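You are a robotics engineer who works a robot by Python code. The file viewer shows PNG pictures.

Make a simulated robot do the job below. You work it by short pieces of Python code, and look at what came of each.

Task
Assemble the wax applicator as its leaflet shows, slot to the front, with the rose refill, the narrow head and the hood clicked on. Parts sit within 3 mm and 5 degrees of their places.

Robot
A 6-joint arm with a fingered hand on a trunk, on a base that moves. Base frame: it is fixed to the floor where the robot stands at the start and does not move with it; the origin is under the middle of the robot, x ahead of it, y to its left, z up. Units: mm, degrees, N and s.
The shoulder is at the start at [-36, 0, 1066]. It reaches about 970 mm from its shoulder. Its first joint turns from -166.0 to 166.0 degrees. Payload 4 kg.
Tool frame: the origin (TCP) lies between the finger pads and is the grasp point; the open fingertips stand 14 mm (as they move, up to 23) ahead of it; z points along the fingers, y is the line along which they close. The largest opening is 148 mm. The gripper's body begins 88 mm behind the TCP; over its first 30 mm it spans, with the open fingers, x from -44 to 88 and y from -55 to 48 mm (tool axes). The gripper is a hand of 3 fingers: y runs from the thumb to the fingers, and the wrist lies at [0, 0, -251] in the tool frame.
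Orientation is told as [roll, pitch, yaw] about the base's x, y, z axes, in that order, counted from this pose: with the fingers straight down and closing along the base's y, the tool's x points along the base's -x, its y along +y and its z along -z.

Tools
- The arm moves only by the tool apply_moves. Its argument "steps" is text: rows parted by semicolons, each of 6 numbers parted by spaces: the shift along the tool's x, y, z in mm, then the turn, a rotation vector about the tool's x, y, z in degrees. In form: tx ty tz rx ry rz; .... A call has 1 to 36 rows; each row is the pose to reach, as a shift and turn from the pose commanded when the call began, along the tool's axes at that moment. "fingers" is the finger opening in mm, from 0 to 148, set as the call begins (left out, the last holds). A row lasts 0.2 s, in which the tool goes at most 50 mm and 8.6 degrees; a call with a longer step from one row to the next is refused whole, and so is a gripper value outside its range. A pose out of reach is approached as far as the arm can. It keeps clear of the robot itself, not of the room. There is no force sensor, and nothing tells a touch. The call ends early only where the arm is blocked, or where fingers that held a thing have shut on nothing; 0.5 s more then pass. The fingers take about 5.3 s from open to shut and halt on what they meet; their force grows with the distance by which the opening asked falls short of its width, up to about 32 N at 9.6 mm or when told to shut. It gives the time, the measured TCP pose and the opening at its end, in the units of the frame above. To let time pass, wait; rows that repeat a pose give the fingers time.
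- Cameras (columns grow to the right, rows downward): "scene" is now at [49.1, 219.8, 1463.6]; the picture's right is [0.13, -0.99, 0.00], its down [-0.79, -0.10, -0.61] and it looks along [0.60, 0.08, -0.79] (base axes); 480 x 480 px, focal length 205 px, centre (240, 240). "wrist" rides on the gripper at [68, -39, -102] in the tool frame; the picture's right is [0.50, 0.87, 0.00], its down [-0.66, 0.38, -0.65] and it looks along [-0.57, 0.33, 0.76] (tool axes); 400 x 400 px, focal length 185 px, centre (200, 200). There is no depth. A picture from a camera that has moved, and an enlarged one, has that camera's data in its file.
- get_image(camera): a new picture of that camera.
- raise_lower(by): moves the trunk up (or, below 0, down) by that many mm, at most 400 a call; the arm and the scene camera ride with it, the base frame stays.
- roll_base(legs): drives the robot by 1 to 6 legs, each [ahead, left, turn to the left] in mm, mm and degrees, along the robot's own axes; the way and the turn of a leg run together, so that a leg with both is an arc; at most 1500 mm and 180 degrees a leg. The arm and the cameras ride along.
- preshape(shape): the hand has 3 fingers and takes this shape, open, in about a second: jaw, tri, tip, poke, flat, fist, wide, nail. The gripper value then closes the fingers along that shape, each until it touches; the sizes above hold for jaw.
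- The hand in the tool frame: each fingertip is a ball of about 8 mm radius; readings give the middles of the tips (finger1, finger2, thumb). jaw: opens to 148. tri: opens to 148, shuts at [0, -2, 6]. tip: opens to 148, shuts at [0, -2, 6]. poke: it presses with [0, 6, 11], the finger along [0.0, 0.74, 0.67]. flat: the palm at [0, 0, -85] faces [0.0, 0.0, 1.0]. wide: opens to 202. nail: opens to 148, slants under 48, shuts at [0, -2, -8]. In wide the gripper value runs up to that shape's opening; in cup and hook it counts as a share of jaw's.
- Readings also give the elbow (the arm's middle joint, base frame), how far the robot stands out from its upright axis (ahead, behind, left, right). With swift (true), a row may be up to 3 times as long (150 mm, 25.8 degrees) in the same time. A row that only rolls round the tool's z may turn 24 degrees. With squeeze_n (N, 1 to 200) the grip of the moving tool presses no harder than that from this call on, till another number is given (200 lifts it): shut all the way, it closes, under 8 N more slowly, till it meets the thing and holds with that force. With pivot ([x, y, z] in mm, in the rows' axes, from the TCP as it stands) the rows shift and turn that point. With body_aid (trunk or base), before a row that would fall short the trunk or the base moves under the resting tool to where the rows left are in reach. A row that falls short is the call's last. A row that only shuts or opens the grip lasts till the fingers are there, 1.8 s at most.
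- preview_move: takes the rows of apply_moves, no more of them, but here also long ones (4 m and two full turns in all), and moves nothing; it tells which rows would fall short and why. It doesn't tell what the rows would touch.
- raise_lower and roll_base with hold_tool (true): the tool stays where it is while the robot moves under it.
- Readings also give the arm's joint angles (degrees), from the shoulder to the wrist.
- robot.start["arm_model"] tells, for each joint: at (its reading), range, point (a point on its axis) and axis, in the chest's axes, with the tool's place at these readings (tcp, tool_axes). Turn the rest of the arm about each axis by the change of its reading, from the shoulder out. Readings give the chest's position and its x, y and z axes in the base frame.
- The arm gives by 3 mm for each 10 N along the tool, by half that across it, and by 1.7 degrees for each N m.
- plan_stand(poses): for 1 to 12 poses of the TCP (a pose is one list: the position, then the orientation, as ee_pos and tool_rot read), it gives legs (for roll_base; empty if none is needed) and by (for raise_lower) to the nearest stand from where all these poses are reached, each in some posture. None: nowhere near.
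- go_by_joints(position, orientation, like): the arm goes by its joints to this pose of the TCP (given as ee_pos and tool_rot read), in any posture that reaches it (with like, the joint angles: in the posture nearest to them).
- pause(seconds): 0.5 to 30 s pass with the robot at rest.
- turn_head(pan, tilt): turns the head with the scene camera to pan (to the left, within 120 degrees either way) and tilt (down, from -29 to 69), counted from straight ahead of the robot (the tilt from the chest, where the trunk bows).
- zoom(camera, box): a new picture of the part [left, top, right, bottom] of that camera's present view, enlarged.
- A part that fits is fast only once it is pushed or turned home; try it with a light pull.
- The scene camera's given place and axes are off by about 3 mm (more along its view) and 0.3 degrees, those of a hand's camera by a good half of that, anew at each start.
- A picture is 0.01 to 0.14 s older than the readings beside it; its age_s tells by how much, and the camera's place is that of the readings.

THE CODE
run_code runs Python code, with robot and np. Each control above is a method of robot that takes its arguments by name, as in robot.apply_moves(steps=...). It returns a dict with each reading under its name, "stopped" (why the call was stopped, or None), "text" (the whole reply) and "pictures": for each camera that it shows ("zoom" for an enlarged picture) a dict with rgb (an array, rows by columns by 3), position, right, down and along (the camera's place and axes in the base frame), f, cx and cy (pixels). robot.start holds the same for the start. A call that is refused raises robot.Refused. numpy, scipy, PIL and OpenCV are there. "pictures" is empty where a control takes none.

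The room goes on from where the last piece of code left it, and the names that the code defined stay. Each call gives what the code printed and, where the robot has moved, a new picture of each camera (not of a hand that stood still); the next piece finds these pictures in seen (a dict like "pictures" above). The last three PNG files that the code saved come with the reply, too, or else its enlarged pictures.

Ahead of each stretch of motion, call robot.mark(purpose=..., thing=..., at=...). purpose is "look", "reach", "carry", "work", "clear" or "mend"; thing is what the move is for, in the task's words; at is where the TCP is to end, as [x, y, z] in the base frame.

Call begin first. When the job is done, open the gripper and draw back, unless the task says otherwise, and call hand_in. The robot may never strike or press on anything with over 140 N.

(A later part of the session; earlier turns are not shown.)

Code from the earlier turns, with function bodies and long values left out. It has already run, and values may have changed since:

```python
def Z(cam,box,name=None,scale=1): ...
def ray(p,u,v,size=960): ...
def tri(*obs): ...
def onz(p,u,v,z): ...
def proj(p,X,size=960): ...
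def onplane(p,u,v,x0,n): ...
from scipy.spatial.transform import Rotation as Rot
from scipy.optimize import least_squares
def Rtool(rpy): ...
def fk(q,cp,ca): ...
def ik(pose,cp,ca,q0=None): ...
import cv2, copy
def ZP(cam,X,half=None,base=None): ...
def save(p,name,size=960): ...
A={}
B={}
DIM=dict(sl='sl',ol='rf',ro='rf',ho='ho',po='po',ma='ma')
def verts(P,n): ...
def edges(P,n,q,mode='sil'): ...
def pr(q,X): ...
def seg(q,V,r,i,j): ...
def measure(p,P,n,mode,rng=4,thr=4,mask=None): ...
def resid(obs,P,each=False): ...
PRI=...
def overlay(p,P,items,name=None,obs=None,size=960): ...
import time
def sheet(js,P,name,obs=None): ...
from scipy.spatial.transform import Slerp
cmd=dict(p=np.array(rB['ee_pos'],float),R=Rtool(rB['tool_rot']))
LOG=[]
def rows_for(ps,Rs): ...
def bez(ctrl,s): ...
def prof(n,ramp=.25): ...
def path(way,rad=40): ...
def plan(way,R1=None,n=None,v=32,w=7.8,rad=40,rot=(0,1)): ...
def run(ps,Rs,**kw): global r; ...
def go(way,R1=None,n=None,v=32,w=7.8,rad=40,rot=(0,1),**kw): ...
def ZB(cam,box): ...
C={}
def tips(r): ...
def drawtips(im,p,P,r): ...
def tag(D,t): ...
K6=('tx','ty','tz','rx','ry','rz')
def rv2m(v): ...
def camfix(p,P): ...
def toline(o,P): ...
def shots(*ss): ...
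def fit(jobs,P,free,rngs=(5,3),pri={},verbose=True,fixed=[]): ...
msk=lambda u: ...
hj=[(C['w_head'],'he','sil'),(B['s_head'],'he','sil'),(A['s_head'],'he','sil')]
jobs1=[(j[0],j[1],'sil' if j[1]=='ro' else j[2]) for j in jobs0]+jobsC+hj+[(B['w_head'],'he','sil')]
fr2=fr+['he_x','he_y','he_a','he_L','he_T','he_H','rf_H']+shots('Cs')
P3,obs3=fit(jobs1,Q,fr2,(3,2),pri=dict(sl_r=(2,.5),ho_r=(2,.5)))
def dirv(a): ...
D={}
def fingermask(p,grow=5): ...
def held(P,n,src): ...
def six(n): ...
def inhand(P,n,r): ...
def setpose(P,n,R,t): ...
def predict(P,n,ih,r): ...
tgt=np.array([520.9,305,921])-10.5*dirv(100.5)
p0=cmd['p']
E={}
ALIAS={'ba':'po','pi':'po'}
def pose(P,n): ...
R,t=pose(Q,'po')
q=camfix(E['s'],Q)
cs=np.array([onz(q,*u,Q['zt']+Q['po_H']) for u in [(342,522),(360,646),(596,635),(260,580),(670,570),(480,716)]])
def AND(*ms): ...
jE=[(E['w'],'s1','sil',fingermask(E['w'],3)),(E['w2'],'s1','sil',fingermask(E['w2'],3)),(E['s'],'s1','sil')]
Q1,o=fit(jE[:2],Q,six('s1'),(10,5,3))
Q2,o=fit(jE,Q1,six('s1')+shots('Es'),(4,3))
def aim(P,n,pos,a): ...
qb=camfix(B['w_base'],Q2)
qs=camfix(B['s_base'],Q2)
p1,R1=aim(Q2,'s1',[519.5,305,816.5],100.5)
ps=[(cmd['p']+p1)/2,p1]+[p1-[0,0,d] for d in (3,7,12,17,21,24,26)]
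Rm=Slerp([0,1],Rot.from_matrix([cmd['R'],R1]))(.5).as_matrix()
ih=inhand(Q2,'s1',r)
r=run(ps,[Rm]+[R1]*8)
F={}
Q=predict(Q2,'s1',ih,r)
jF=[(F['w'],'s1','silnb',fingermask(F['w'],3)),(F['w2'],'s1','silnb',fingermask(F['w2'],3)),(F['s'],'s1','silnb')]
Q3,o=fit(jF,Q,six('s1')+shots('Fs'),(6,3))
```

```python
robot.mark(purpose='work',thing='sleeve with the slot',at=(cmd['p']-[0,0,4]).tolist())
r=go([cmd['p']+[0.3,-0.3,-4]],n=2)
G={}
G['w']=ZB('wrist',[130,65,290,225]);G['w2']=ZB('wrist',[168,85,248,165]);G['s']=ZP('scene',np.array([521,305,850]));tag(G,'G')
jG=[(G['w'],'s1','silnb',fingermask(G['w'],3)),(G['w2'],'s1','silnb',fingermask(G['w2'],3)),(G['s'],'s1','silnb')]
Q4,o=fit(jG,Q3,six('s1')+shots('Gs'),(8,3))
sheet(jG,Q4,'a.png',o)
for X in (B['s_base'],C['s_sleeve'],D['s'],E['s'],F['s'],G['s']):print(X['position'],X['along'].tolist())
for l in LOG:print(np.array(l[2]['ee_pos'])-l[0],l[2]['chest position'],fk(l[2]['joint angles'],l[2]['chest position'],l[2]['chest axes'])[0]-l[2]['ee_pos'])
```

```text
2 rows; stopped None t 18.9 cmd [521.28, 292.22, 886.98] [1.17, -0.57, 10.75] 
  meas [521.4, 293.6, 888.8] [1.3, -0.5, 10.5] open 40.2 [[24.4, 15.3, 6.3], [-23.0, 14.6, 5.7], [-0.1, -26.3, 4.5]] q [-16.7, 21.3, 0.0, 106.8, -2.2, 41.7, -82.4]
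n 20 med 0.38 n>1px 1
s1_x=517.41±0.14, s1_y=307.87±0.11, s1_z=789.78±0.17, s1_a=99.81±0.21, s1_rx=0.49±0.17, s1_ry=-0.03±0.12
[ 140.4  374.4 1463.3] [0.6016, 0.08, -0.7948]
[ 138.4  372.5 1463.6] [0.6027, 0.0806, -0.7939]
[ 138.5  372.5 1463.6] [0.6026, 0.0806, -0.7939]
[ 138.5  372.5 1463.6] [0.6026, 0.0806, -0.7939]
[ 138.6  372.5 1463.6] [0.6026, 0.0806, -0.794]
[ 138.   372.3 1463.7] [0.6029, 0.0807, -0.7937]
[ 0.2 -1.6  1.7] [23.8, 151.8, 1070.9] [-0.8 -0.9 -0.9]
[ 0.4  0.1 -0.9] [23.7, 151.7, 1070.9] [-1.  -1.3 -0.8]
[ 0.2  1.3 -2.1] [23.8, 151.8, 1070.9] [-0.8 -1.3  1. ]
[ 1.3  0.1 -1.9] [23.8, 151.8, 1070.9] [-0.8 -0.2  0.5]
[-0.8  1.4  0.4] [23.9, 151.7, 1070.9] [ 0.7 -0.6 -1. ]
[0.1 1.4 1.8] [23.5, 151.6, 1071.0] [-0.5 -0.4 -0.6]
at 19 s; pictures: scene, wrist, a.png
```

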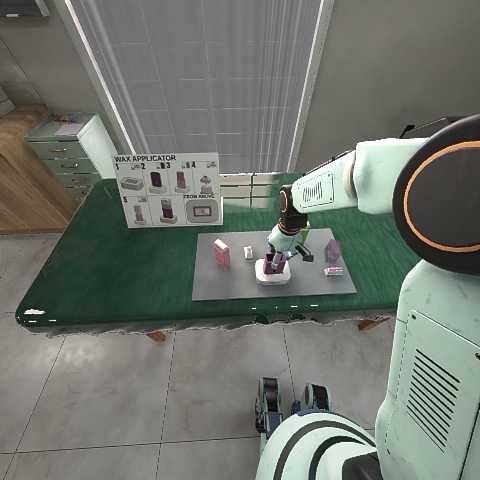

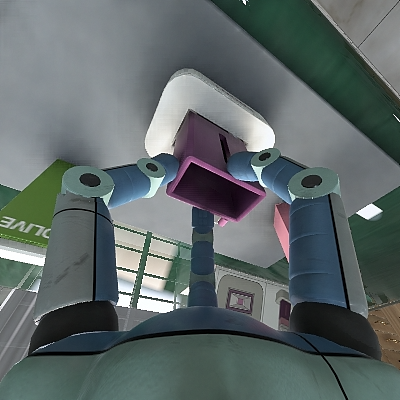

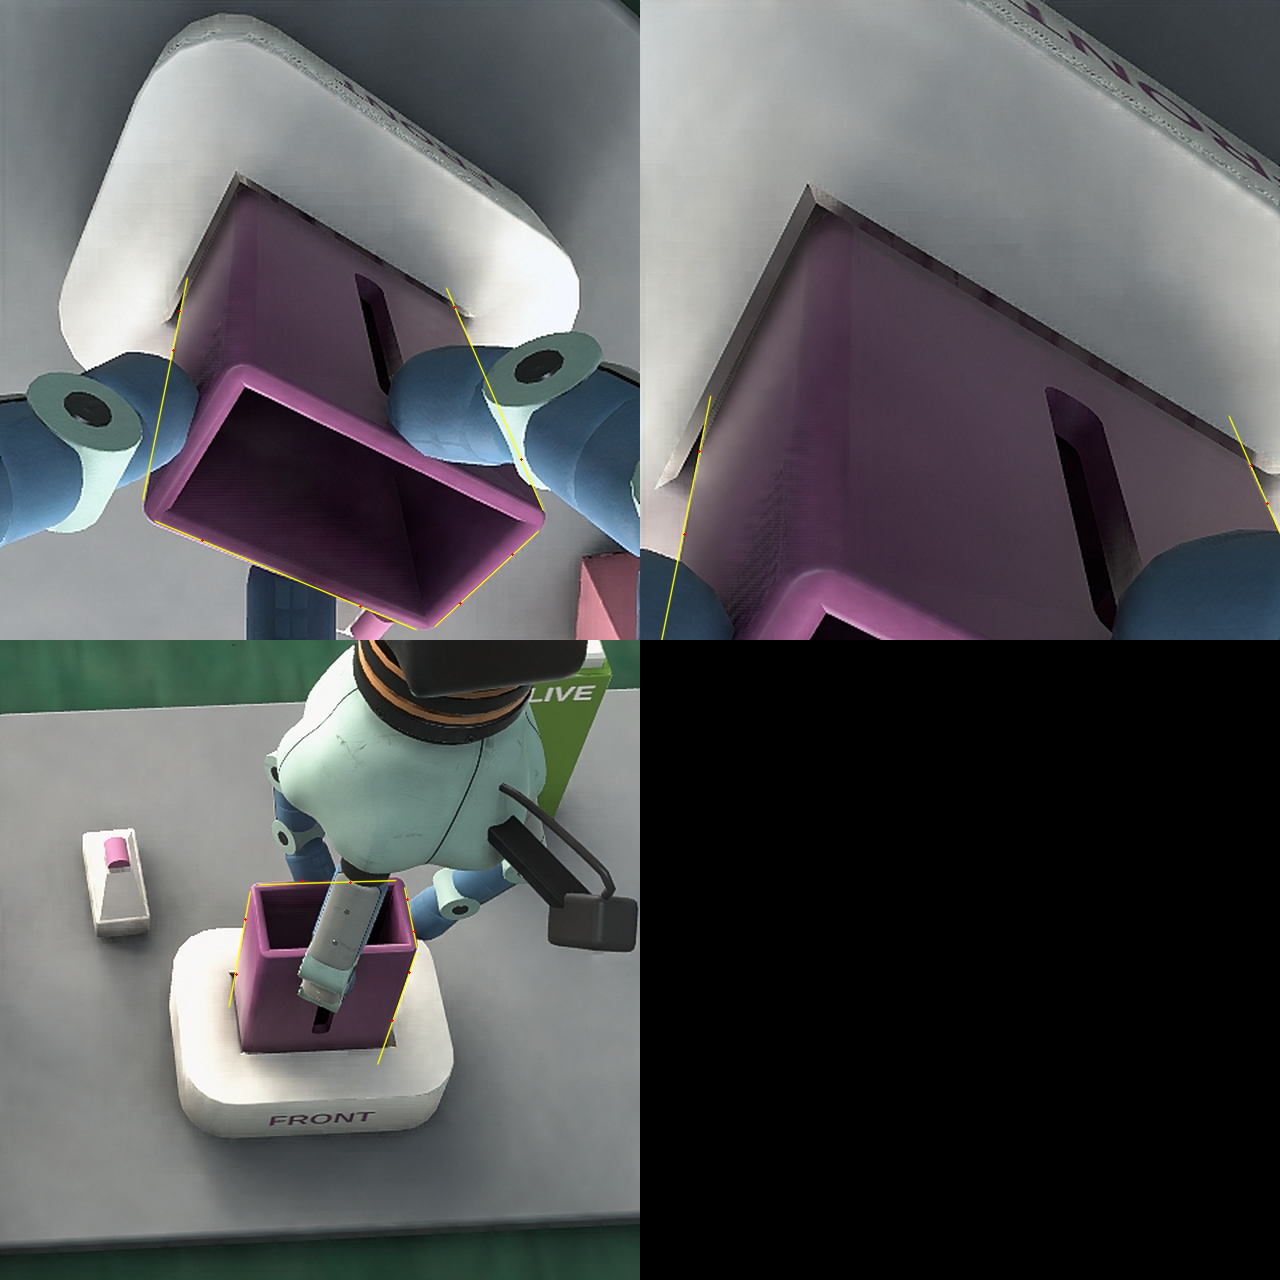

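```python
robot.mark(purpose='clear',thing='sleeve with the slot',at=[521,294,935])
r=run([cmd['p']+[0,1,3]],[cmd['R']],fingers=58)
g=np.array([543.5,492.3,912])-10.8*dirv(53)
robot.mark(purpose='reach',thing='rose refill',at=[g[0],g[1],888])
r=go([[521.3,294,950],[g[0],g[1],955],g],[0,0,-37],rad=32,rot=(.22,.85))
H={}
H['w']=ZB('wrist',[140,80,280,220]);H['w2']=ZB('wrist',[175,85,255,165]);H['s']=ZP('scene',np.array([544,492,850]));H['s2']=ZP('scene',np.array([521,305,850]));tag(H,'H')
jH=[(H['w'],'ro','all',fingermask(H['w'],3)),(H['w2'],'ro','all',fingermask(H['w2'],3)),(H['s'],'ro','sil'),(H['s2'],'s1','silnb')]
sheet(jH,Q3,'a.png');save(H['w'],'b.png')
```

```text
1 rows; stopped None t 19.6 cmd [521.28, 293.22, 889.98] [1.17, -0.57, 10.75] 
  meas [521.4, 293.5, 888.9] [1.3, -0.4, 10.5] open 45.9 [[26.8, 15.9, 6.0], [-25.3, 15.9, 5.7], [-0.2, -29.2, 5.1]] q [-16.6, 21.3, 0.0, 106.8, -2.2, 41.8, -82.4]
13 rows; stopped None t 22.6 cmd [537.0, 483.67, 912.0] [0.0, 0.0, -37.0] 
  meas [536.5, 485.9, 912.1] [0.3, 0.0, -37.0] open 57.3 [[33.8, 18.8, 6.7], [-32.2, 19.3, 6.5], [0.3, -36.8, 6.3]] q [-35.8, 33.4, 0.0, 82.1, -6.8, 56.4, -13.7]
at 23 s; pictures: scene, wrist, a.png, b.png
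```

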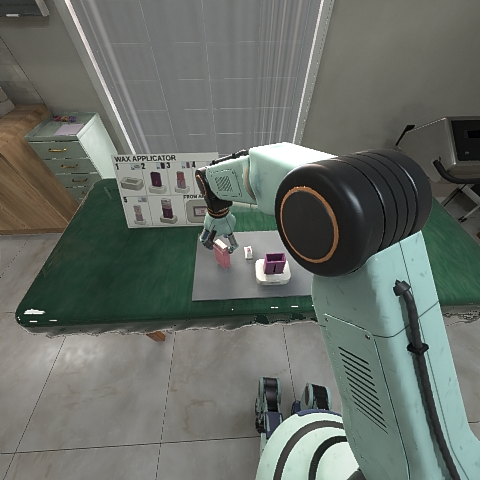

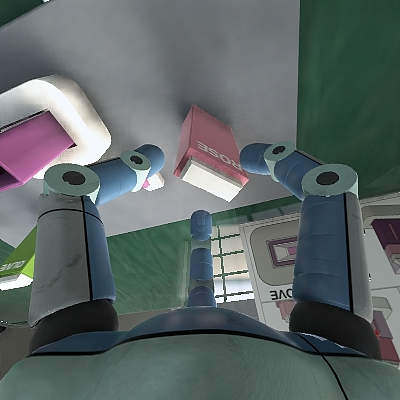

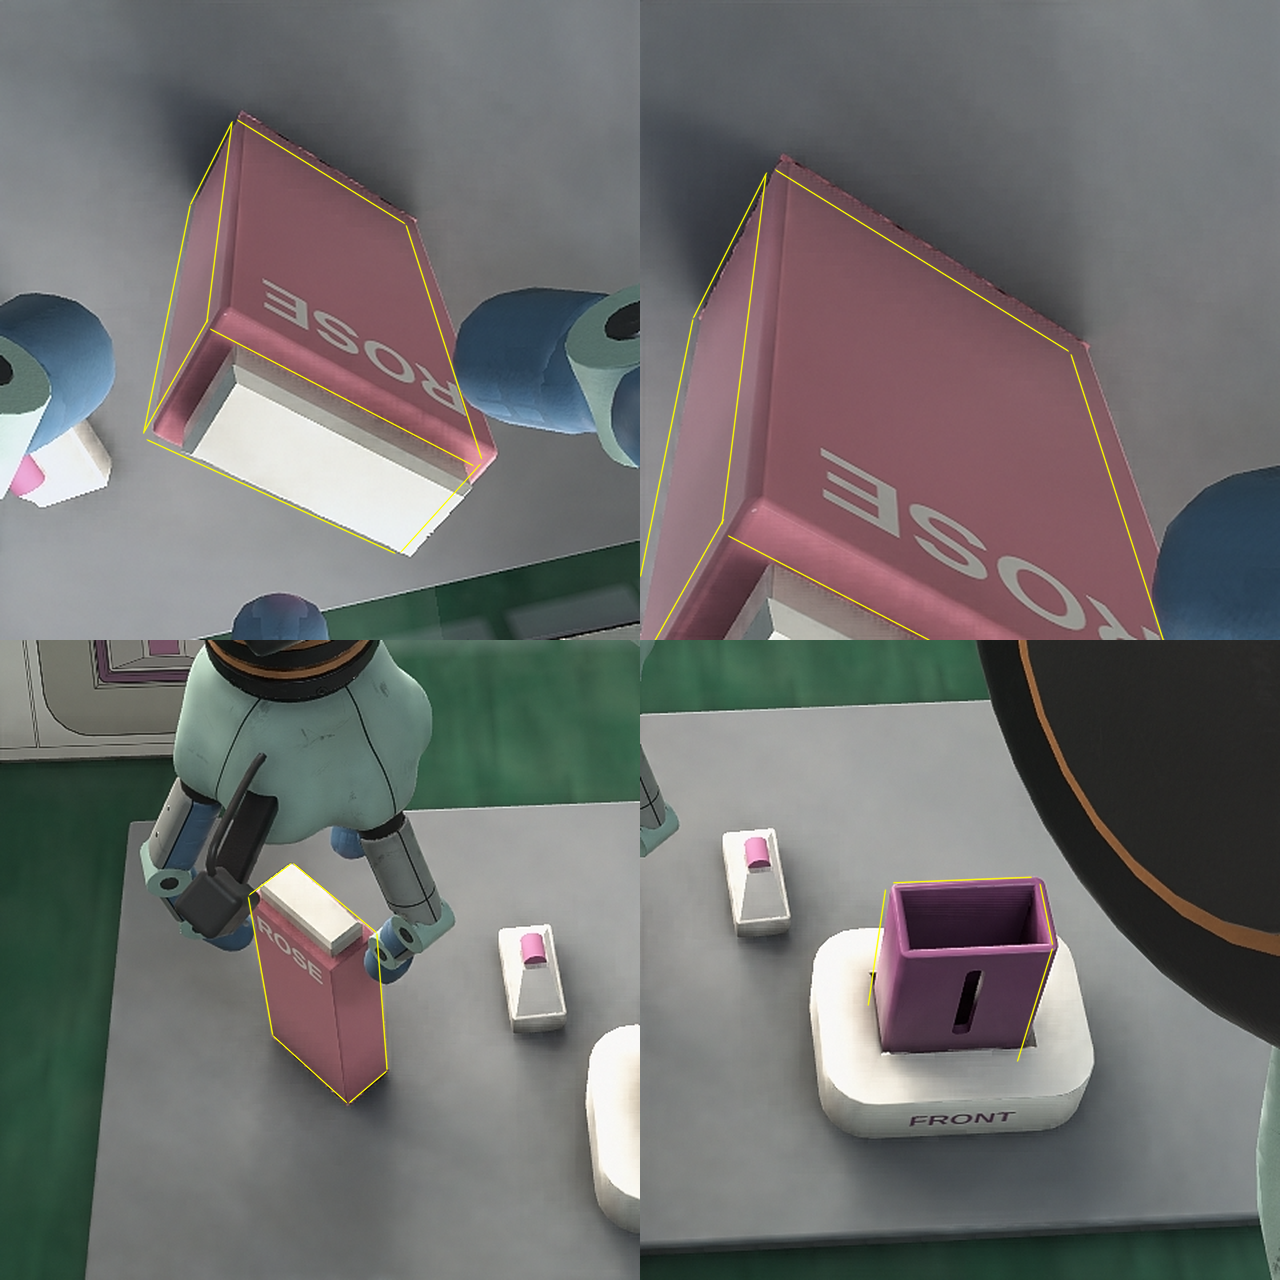

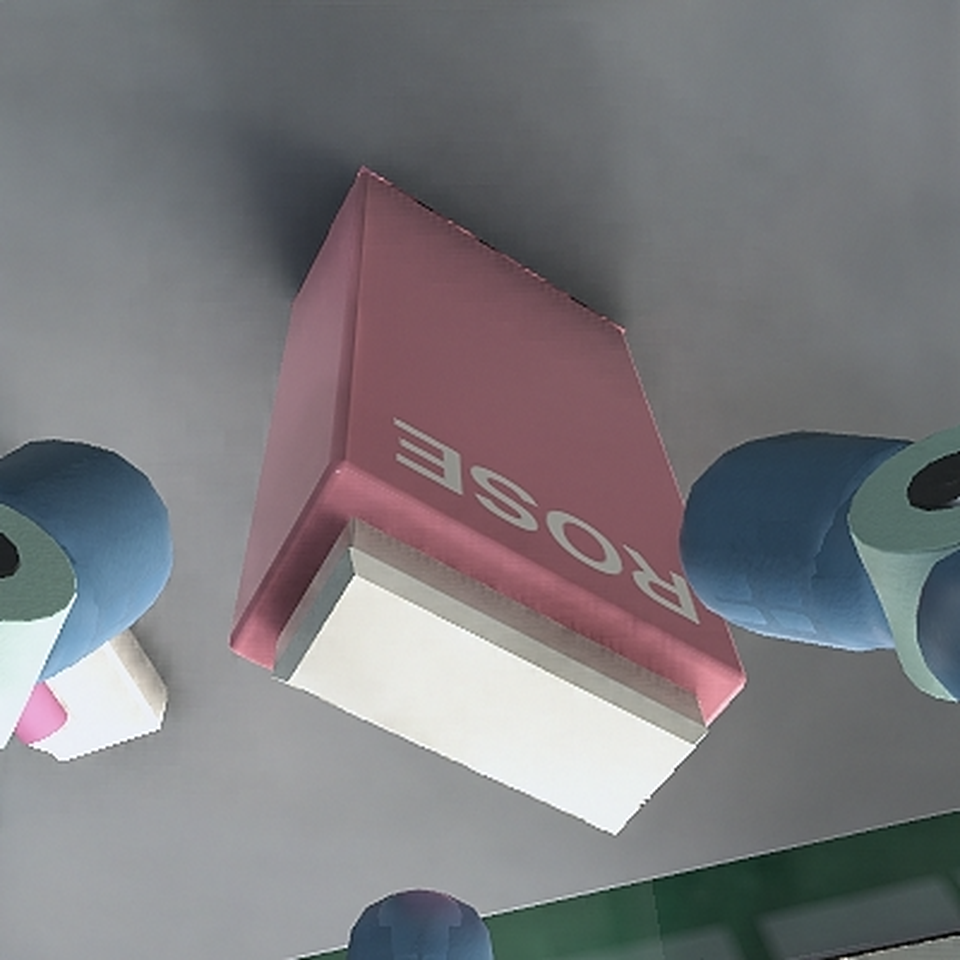

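```python
rH=r
def shots(*ss):
    out=[]
    for s in ss:
        for k in K6:
            PRI[s+'_'+k]=((.7 if k[0]=='t' else .12) if s[-1]=='w' else (.1 if k[0]=='t' else .01));out.append(s+'_'+k)
    return out
ALIAS.update(nk='ro',no='ol');DIM.update(nk='nk',no='nk')
Q=dict(Q2)
for k in list(Q):
    if k[0].isupper() and k[1]=='s':Q[k]=0.
Q.update(ro_x=542.5,ro_y=494.8)
Qh,o=fit([(H['w'],'ro','silnt',fingermask(H['w'],3)),(H['w2'],'ro','silnt',fingermask(H['w2'],3))],Q,['ro_x','ro_y','ro_a'],(8,4))
q=camfix(H['w'],Qh);R,t=pose(Qh,'ro')
for h in (120,122,124,126):
    print(h,((np.array([onz(q,*u,Qh['zt']+h) for u in [(355,575),(697,744),(615,835),(290,681)]])-t)@R)[:,:2].round(1).tolist())
for h in (112,114,116):
    print(h,((np.array([onz(q,*u,Qh['zt']+h) for u in [(340,468),(746,683),(231,651),(353,517)]])-t)@R)[:,:2].round(1).tolist())
```

```text
n 16 med 0.38 n>1px 0
ro_x=542.61±0.04, ro_y=494.36±0.03, ro_a=52.79±0.14
120 [[-20.6, 6.1], [23.8, 6.4], [23.9, -9.6], [-20.5, -9.1]]
122 [[-21.1, 7.2], [22.5, 7.4], [22.6, -8.3], [-21.0, -7.8]]
124 [[-21.6, 8.2], [21.2, 8.5], [21.4, -7.0], [-21.5, -6.5]]
126 [[-22.1, 9.3], [19.9, 9.5], [20.1, -5.7], [-22.0, -5.2]]
112 [[-26.0, 12.2], [28.1, 12.3], [-26.3, -14.0], [-22.1, 8.0]]
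114 [[-26.3, 13.1], [26.9, 13.1], [-26.6, -12.7], [-22.6, 8.9]]
116 [[-26.7, 14.0], [25.6, 14.0], [-27.0, -11.4], [-23.0, 9.9]]
at 23 s; pictures: none, as the robot has not moved
```

```python
Q=dict(Qh);Q.update(rf_H=114,nk_L=43,nk_T=15.4,nk_H=123,po_L=69.3,po_T=41.6,ba_L=122,ba_T=90,ba_H=33.8,po_x=520)
Q=held(Q,'s2','s1');Q.update(s2_x=519.5,s2_y=305,s2_z=791.5,s2_rx=0,s2_ry=0)
jobs2=[j for j in jobs1 if j[1] not in('he',)]+[hj[0]]+jE+[(H['w'],'ro','silnt',fingermask(H['w'],3)),(H['w2'],'ro','silnt',fingermask(H['w2'],3)),(H['w'],'nk','top'),(B['s_rose'],'nk','top'),(A['s_rose'],'nk','top'),(A['w_olive'],'no','top'),(B['w_olive'],'no','top'),(H['s2'],'s2','silnb')]
jobs2=[(j[0],j[1],'silnt') if (j[1]=='ro' and j[2]=='sil') else j for j in jobs2]
jobs2=[j for j in jobs2 if j[1]!='po']
fr3=[k for k in fr2 if not k.startswith('po') and k not in('rf_H','he_H')]+['nk_L','nk_T','nk_H']+six('s1')+['s2_x','s2_y','s2_a','s2_rx']+shots('Ew','Es','Hw','Hs');shots('As','Aw','Bs','Bw','Cs','Cw')
t0=time.time()
P4,obs4=fit(jobs2,Q,fr3,(4,2),pri=dict(sl_r=(2.5,.5),ho_r=(2.5,.5)));print(time.time()-t0)
for s in ('Aw','Bw','Cw','Ew','Hw'):print(s,[round(float(P4[s+'_'+k]),2) for k in K6])
sheet(jobs2[-6:],P4,'a.png',obs4)
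```

```text
n 270 med 0.14 n>1px 16
zt=779.99±1.32, sl_x=642.59±0.49, sl_y=343.55±0.48, sl_a=-47.32±0.15, sl_L=64.61±0.18, sl_T=36.38±0.20, sl_H=104.22±0.26, sl_r=3.74±0.30, ol_x=672.76±0.48, ol_y=212.39±0.45, ol_a=101.17±0.22, ro_x=541.56±0.63, ro_y=493.21±0.64, ro_a=52.72±0.17, rf_L=54.70±0.15, rf_T=26.08±0.16, ho_x=624.24±0.55, ho_y=83.56±0.51, ho_a=-1.72±0.14, ho_L=64.60±0.16, ho_T=37.13±0.15, ho_H=74.49±0.28, ho_r=4.00±0.26, s_tx=1.50±1.08, s_ty=-2.81±1.21, s_tz=1.93±1.71, s_rx=0.06±0.07, s_ry=-0.21±0.08, s_rz=0.12±0.08, w_tx=-1.30±0.56, w_ty=3.52±0.90, w_tz=-1.44±1.16, w_rx=0.08±0.06, w_ry=0.09±0.08, w_rz=0.02±0.09, A_x=0.22±0.44, A_y=0.79±0.56, A_a=-0.02±0.03, he_x=593.17±0.54, he_y=400.70±0.53, he_a=14.35±0.14, he_L=53.77±0.13, he_T=26.27±0.07, nk_L=43.20±0.11, nk_T=15.25±0.09, nk_H=125.63±0.27, s1_x=520.81±0.60, s1_y=305.65±0.52, s1_z=822.13±1.37, s1_a=100.33±0.18, s1_rx=-0.96±0.10, s1_ry=0.28±0.13, s2_x=517.57±1.04, s2_y=306.24±0.61, s2_a=102.64±0.55, s2_rx=0.24±0.24
37.71464419364929
Aw [-0.09, 0.07, -0.01, -0.02, -0.03, -0.08]
Bw [0.21, 0.01, -0.46, -0.12, 0.07, -0.01]
Cw [-0.09, -0.65, 0.58, 0.03, -0.07, 0.0]
Ew [0.52, 0.82, -0.15, -0.08, 0.1, 0.06]
Hw [-0.78, 0.35, -0.07, 0.23, -0.02, 0.03]
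at 23 s; pictures: a.png
```

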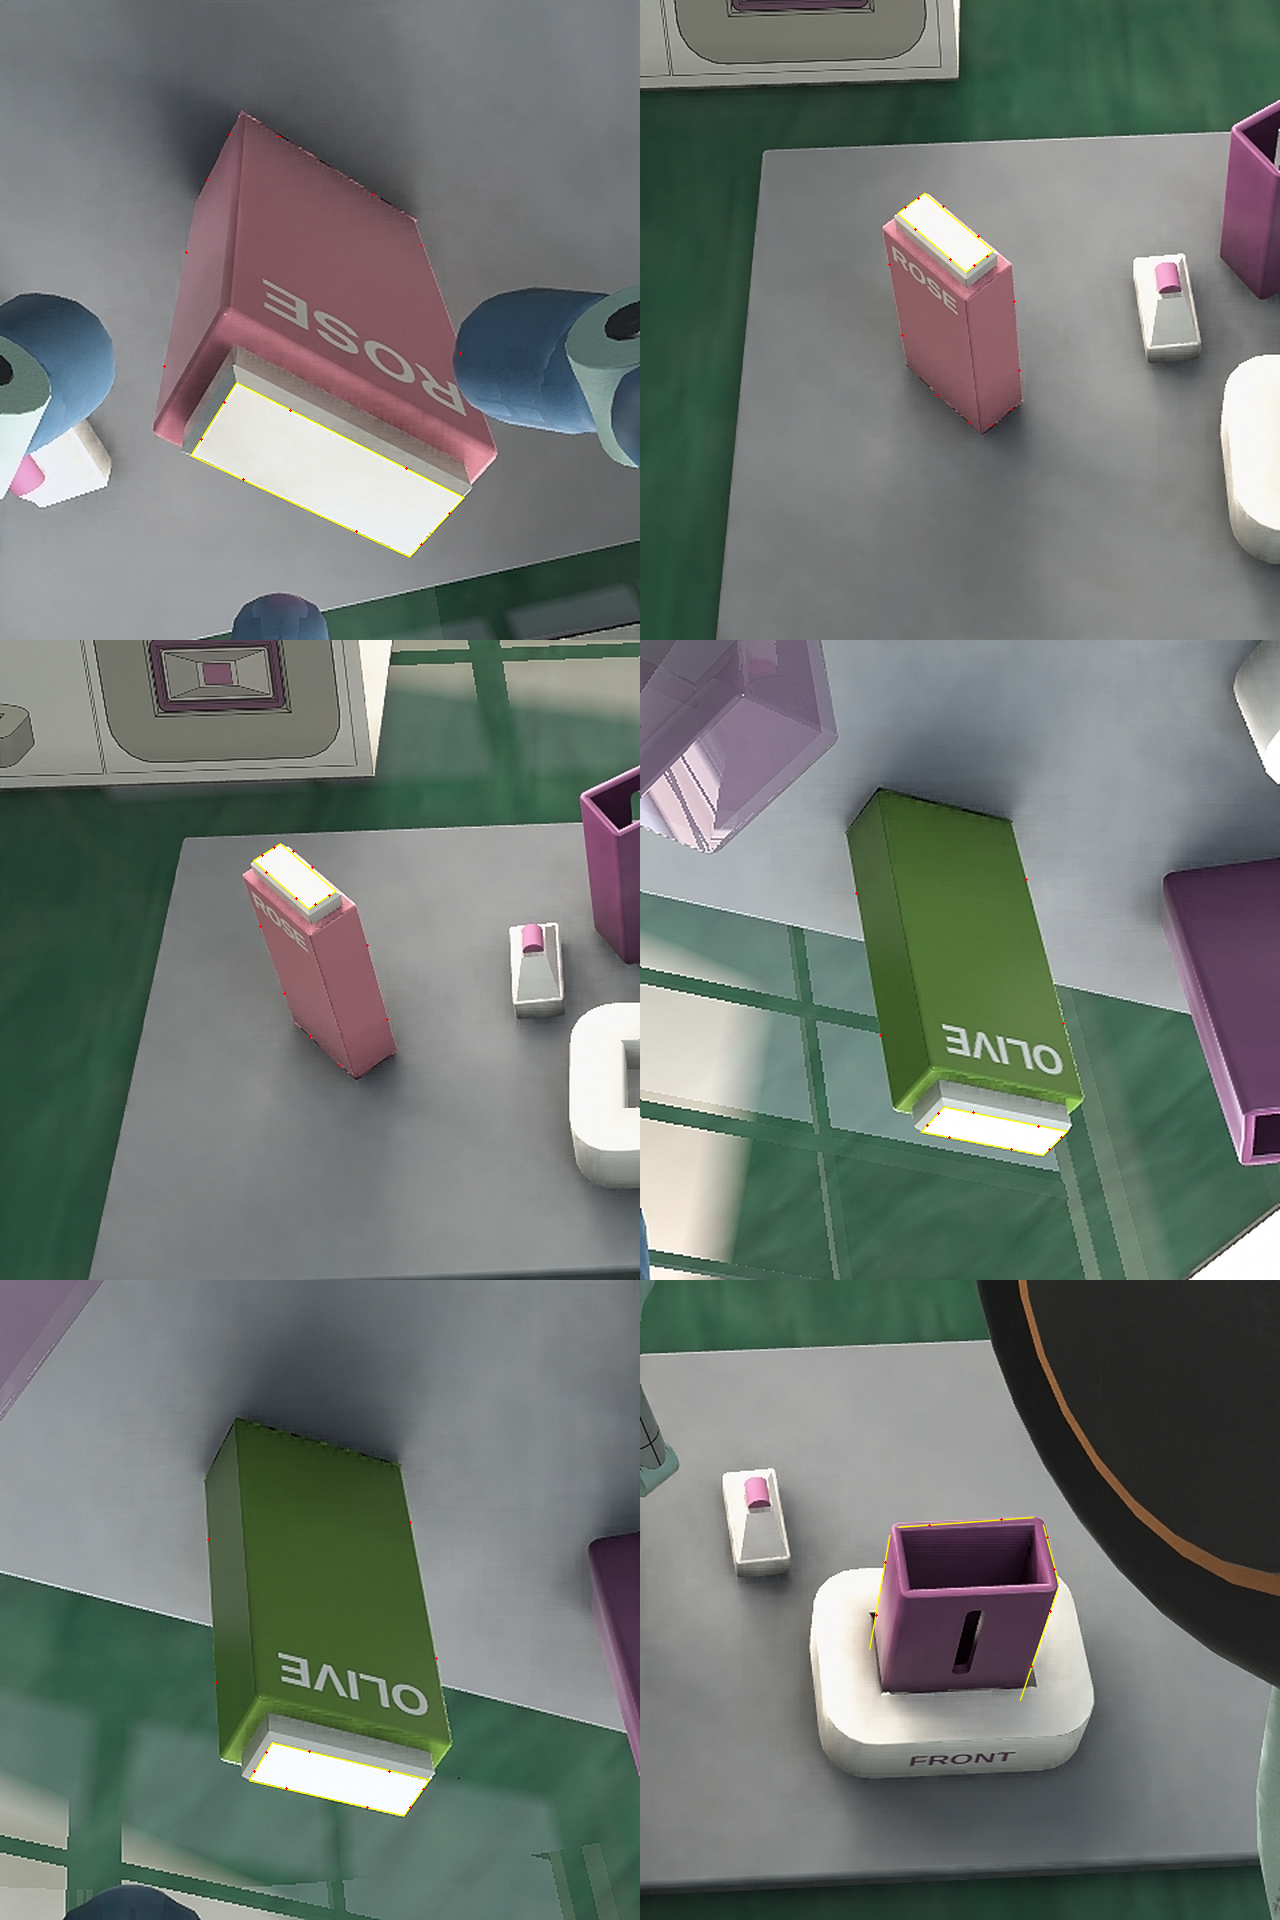

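```python
robot.mark(purpose='reach',thing='rose refill',at=[536.5,483.1,889])
r=go([cmd['p']+[-.5,-.6,-23]],[-0.1,0,-37.2],v=11)
r=run([cmd['p']],[cmd['R']],fingers=0,squeeze_n=15)
I={}
I['w']=ZB('wrist',[140,85,280,225]);I['s']=ZP('scene',np.array([544,492,850]));tag(I,'I')
Q=held(P4,'r1','ro');ALIAS['n1']='r1';DIM['n1']='nk'
jI=[(I['w'],'r1','silnt',fingermask(I['w'],3)),(I['w'],'n1','top')]
Q,o=fit(jI,Q,six('r1'),(12,6,3))
ih=inhand(Q,'r1',r);print(ih[1])
overlay(I['w'],Q,[('r1','sil'),('n1','top')],'a.png',o)
```

```text
3 rows; stopped None t 23.7 cmd [536.5, 483.07, 889.0] [-0.1, 0.0, -37.2] 
  meas [536.5, 483.0, 888.6] [0.3, 0.2, -37.1] open 57.3 [[33.8, 18.8, 6.7], [-32.2, 19.3, 6.5], [0.3, -36.8, 6.3]] q [-35.5, 34.9, 0.0, 83.4, -6.9, 53.6, -13.7]
1 rows; stopped None t 25.6 cmd [536.5, 483.07, 889.0] [-0.1, 0.0, -37.2] 
  meas [536.9, 483.2, 888.9] [0.3, 0.2, -37.1] open 26.5 [[19.7, 9.5, 4.9], [-18.2, 9.8, 5.6], [-0.5, -18.2, 4.7]] q [-35.5, 34.9, 0.0, 83.3, -6.9, 53.7, -13.7]
n 14 med 0.23 n>1px 2
r1_x=542.13±0.12, r1_y=493.92±0.07, r1_z=779.44±0.37, r1_a=53.63±0.19, r1_rx=0.37±0.05, r1_ry=0.53±0.11
[  1.9  11.1 109.5]
at 26 s; pictures: scene, wrist, a.png
```

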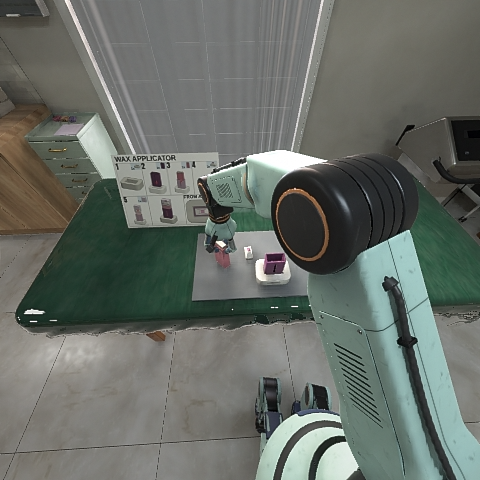

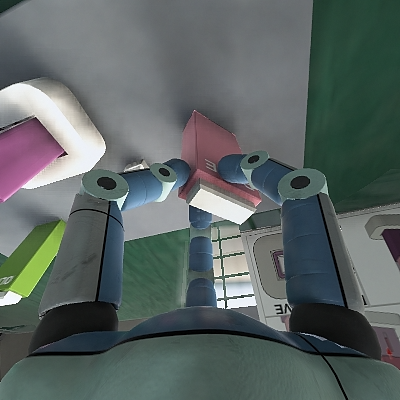

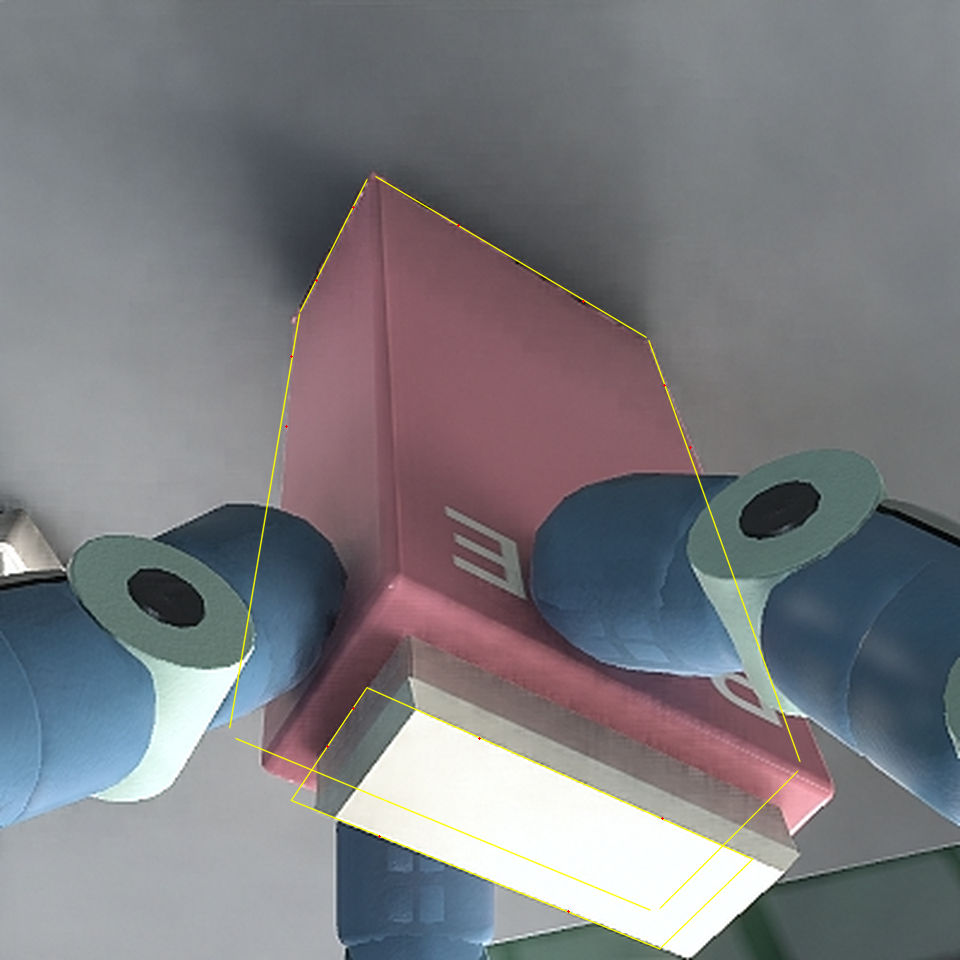

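```python
def pnp(p,P,n,pts3,pts2):
    q=camfix(p,P);s=960/p['rgb'].shape[0];ks=six(n);x0=np.array([P[k] for k in ks])
    def f(x):
        Q=dict(P);Q.update(zip(ks,x+x0));R,t=pose(Q,n)
        return (pr(q,np.array(pts3)@R.T+t)*s-pts2).ravel()
    sol=least_squares(f,x0*0);Q=dict(P);Q.update(zip(ks,sol.x+x0));print('pnp',(sol.x+x0).round(2).tolist(),np.abs(sol.fun).max());return Q
a_,b_,h_=P4['nk_L']/2,P4['nk_T']/2,P4['nk_H']
RF3=[(-a_,b_,h_),(a_,b_,h_),(a_,-b_,h_),(-a_,-b_,h_),(-27.3,13,0),(27.3,13,0),(-27.3,-13,0)]
Q=pnp(I['w'],Q,'r1',RF3,[(416,710),(784,873),(690,959),(336,818),(374,172),(649,339),(291,319)])
Q,o=fit(jI,Q,six('r1'),(3,2))
ih=inhand(Q,'r1',r);print(ih[1])
p1,R1=aim(Q,'r1',[519,305.5,905],100.5);print(p1)
robot.mark(purpose='carry',thing='rose refill',at=[p1[0],p1[1],918])
p0=cmd['p'].copy()
r=go([[p0[0],p0[1],p1[2]+18],p1+[0,0,18],p1],R1,rad=70,rot=(.2,.9))
J={}
J['w']=ZB('wrist',[135,85,285,235]);J['w2']=ZB('wrist',[172,88,244,160]);J['s']=ZP('scene',np.array([521,305,940]),half=48);tag(J,'J')
Q=predict(Q,'r1',ih,r);Q.update(s2_x=519,s2_y=305.5,s2_a=100.5,s2_rx=0)
for k,nm in zip(J,'abc'):overlay(J[k],Q,[('r1','silnt'),('n1','top'),('s2','sil')],nm+'.png')
```

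```text
pnp [542.27, 493.57, 779.65, 52.49, -1.48, 1.61] 5.101624044390292
n 16 med 0.21 n>1px 0
r1_x=542.14±0.10, r1_y=493.53±0.07, r1_z=779.85±0.14, r1_a=52.72±0.16, r1_rx=-1.47±0.04, r1_ry=1.59±0.06
[  1.7  10.8 109.1]
[ 522.8  290.4 1013.7]
13 rows; stopped None t 28.5 cmd [522.78, 290.44, 1013.67] [2.03, -0.37, 10.58] 
  meas [523.0, 290.0, 1012.6] [1.9, -0.6, 10.6] open 26.4 [[19.1, 11.2, 5.8], [-18.2, 9.8, 5.6], [0.1, -17.2, 5.1]] q [-16.8, 11.1, 0.0, 99.4, -1.2, 59.3, -83.4]
at 29 s; pictures: scene, wrist, a.png, b.png, c.png
```

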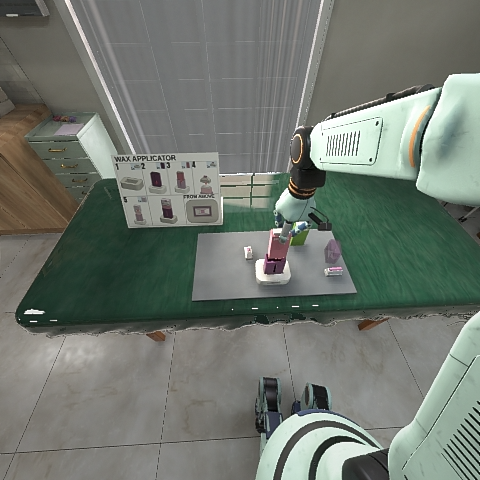

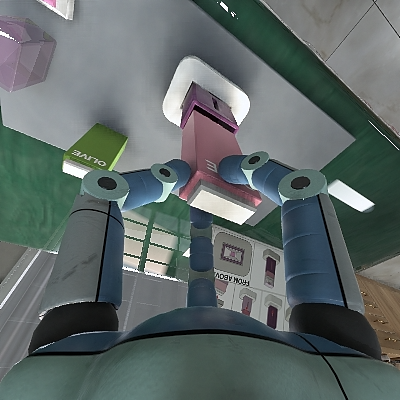

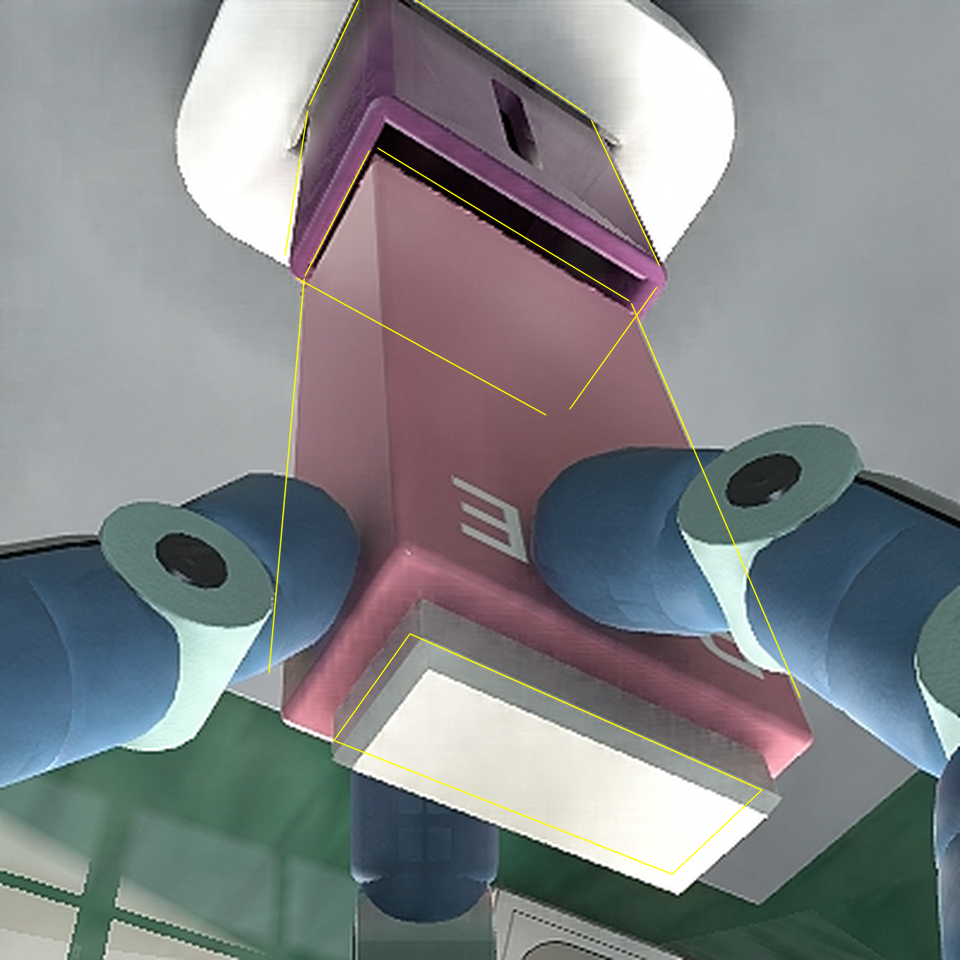

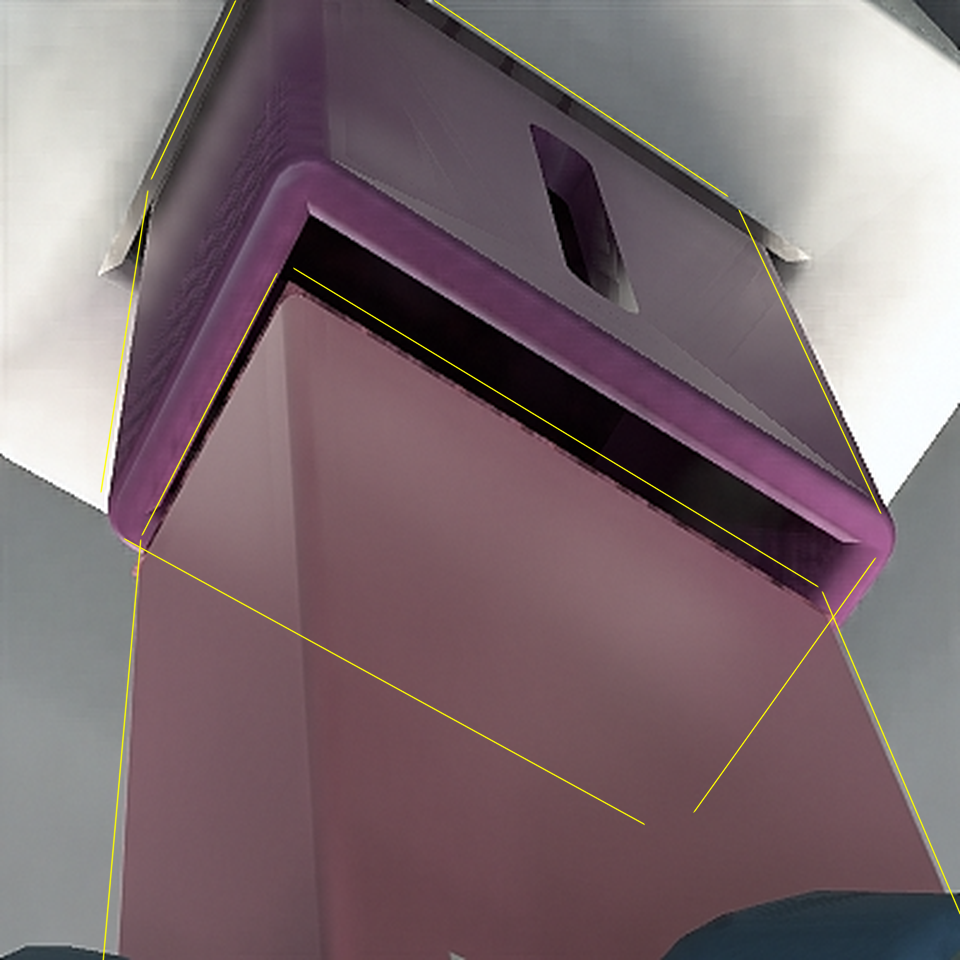

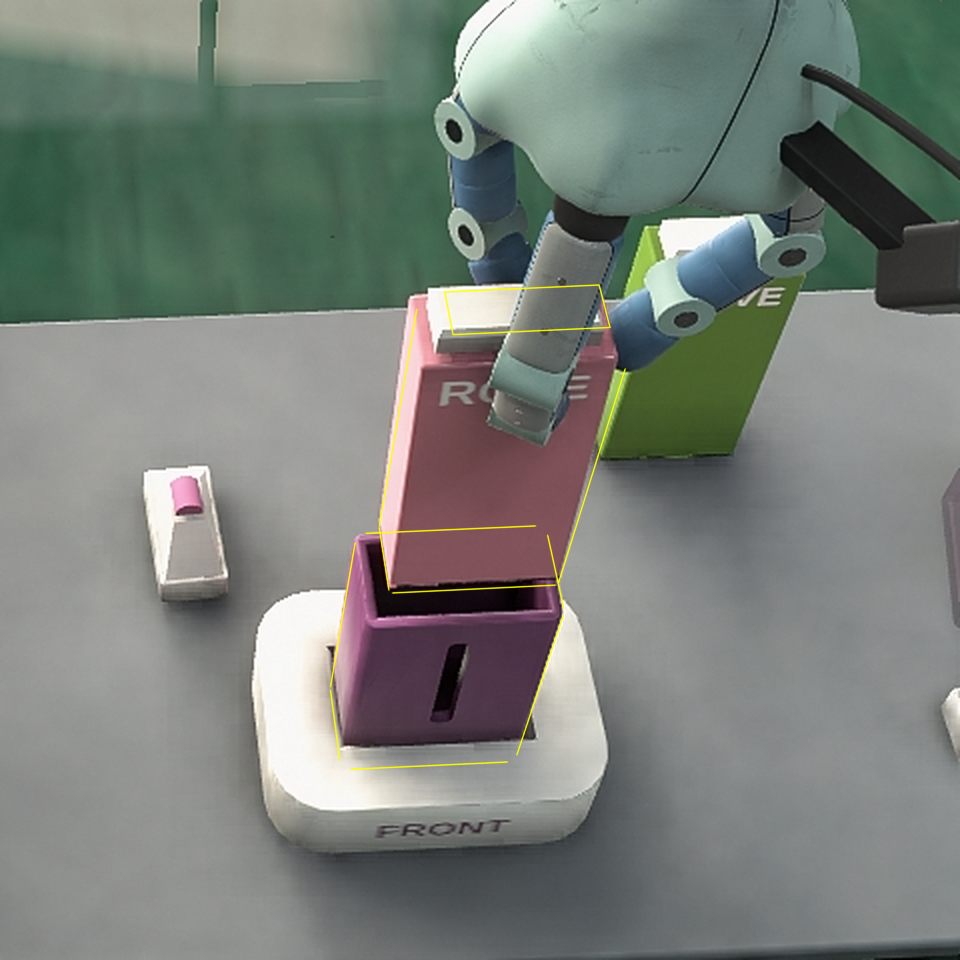

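```python
rJ=r
k2=lambda u:((u[0]*72/960+172-135)*960/150,(u[1]*72/960+88-85)*960/150)
Q=pnp(J['w'],Q,'r1',RF3,[(430,669),(766,817),(679,893),(355,769),k2((290,279)),k2((838,614)),k2((132,573))])
jJ=[(J['w'],'r1','silv',fingermask(J['w'],3)),(J['w'],'n1','top'),(J['w2'],'r1','silnt',fingermask(J['w2'],3))]
Q,o=fit(jJ,Q,six('r1'),(4,2))
jJ2=jJ+[(J['s'],'r1','silnt'),(J['s'],'n1','top',lambda u:u[:,0]<505)]
Q5,o=fit(jJ2,Q,six('r1')+shots('Jw'),(4,2))
for QQ in (Q,Q5):
    q=camfix(J['w2'],QQ)
    for z in (893,895,897):
        cs=np.array([onz(q,*u,z) for u in [(306,200),(861,543),(143,517)]]);print(z,(cs[1]+cs[2])/2,np.linalg.norm(cs[1]-cs[0]).round(1),np.linalg.norm(cs[2]-cs[0]).round(1),np.degrees(np.arctan2(*(cs[1]-cs[0])[1::-1])).round(1))
    cs=np.array([onz(q,*u,814) for u in [(813,259),(97,276)]]);print('pocket',cs.mean(0),np.linalg.norm(cs[0]-cs[1]))
J['s2']=ZP('scene',np.array([519,305,890]),half=20);J['s2']['shot']='Js'
sheet(jJ2[1:],Q5,'a.png',o);overlay(J['s2'],Q5,[('r1','silnt'),('s2','silnb')],'b.png')
```

```text
pnp [521.13, 305.74, 903.81, 99.89, -1.51, -0.19] 6.30190885606828
n 20 med 0.28 n>1px 2
r1_x=520.59±0.05, r1_y=305.21±0.05, r1_z=904.40±0.15, r1_a=100.05±0.11, r1_rx=-1.51±0.05, r1_ry=-0.09±0.05
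n 32 med 0.24 n>1px 4
r1_x=521.02±0.45, r1_y=304.17±0.12, r1_z=903.72±0.49, r1_a=100.08±0.16, r1_rx=-1.65±0.09, r1_ry=-0.25±0.11
893 [519.1 306.6 893. ] 58.1 30.2 100.6
895 [518.6 306.  895. ] 57.5 29.9 100.6
897 [518.1 305.4 897. ] 57.0 29.7 100.6
pocket [519.6 306.2 814. ] 82.14031513282086
893 [519.4 305.4 893. ] 57.8 30.1 100.6
895 [518.9 304.8 895. ] 57.3 29.9 100.6
897 [518.4 304.2 897. ] 56.8 29.6 100.6
pocket [520.1 304.8 814. ] 81.94130423266446
at 29 s; pictures: a.png, b.png
```

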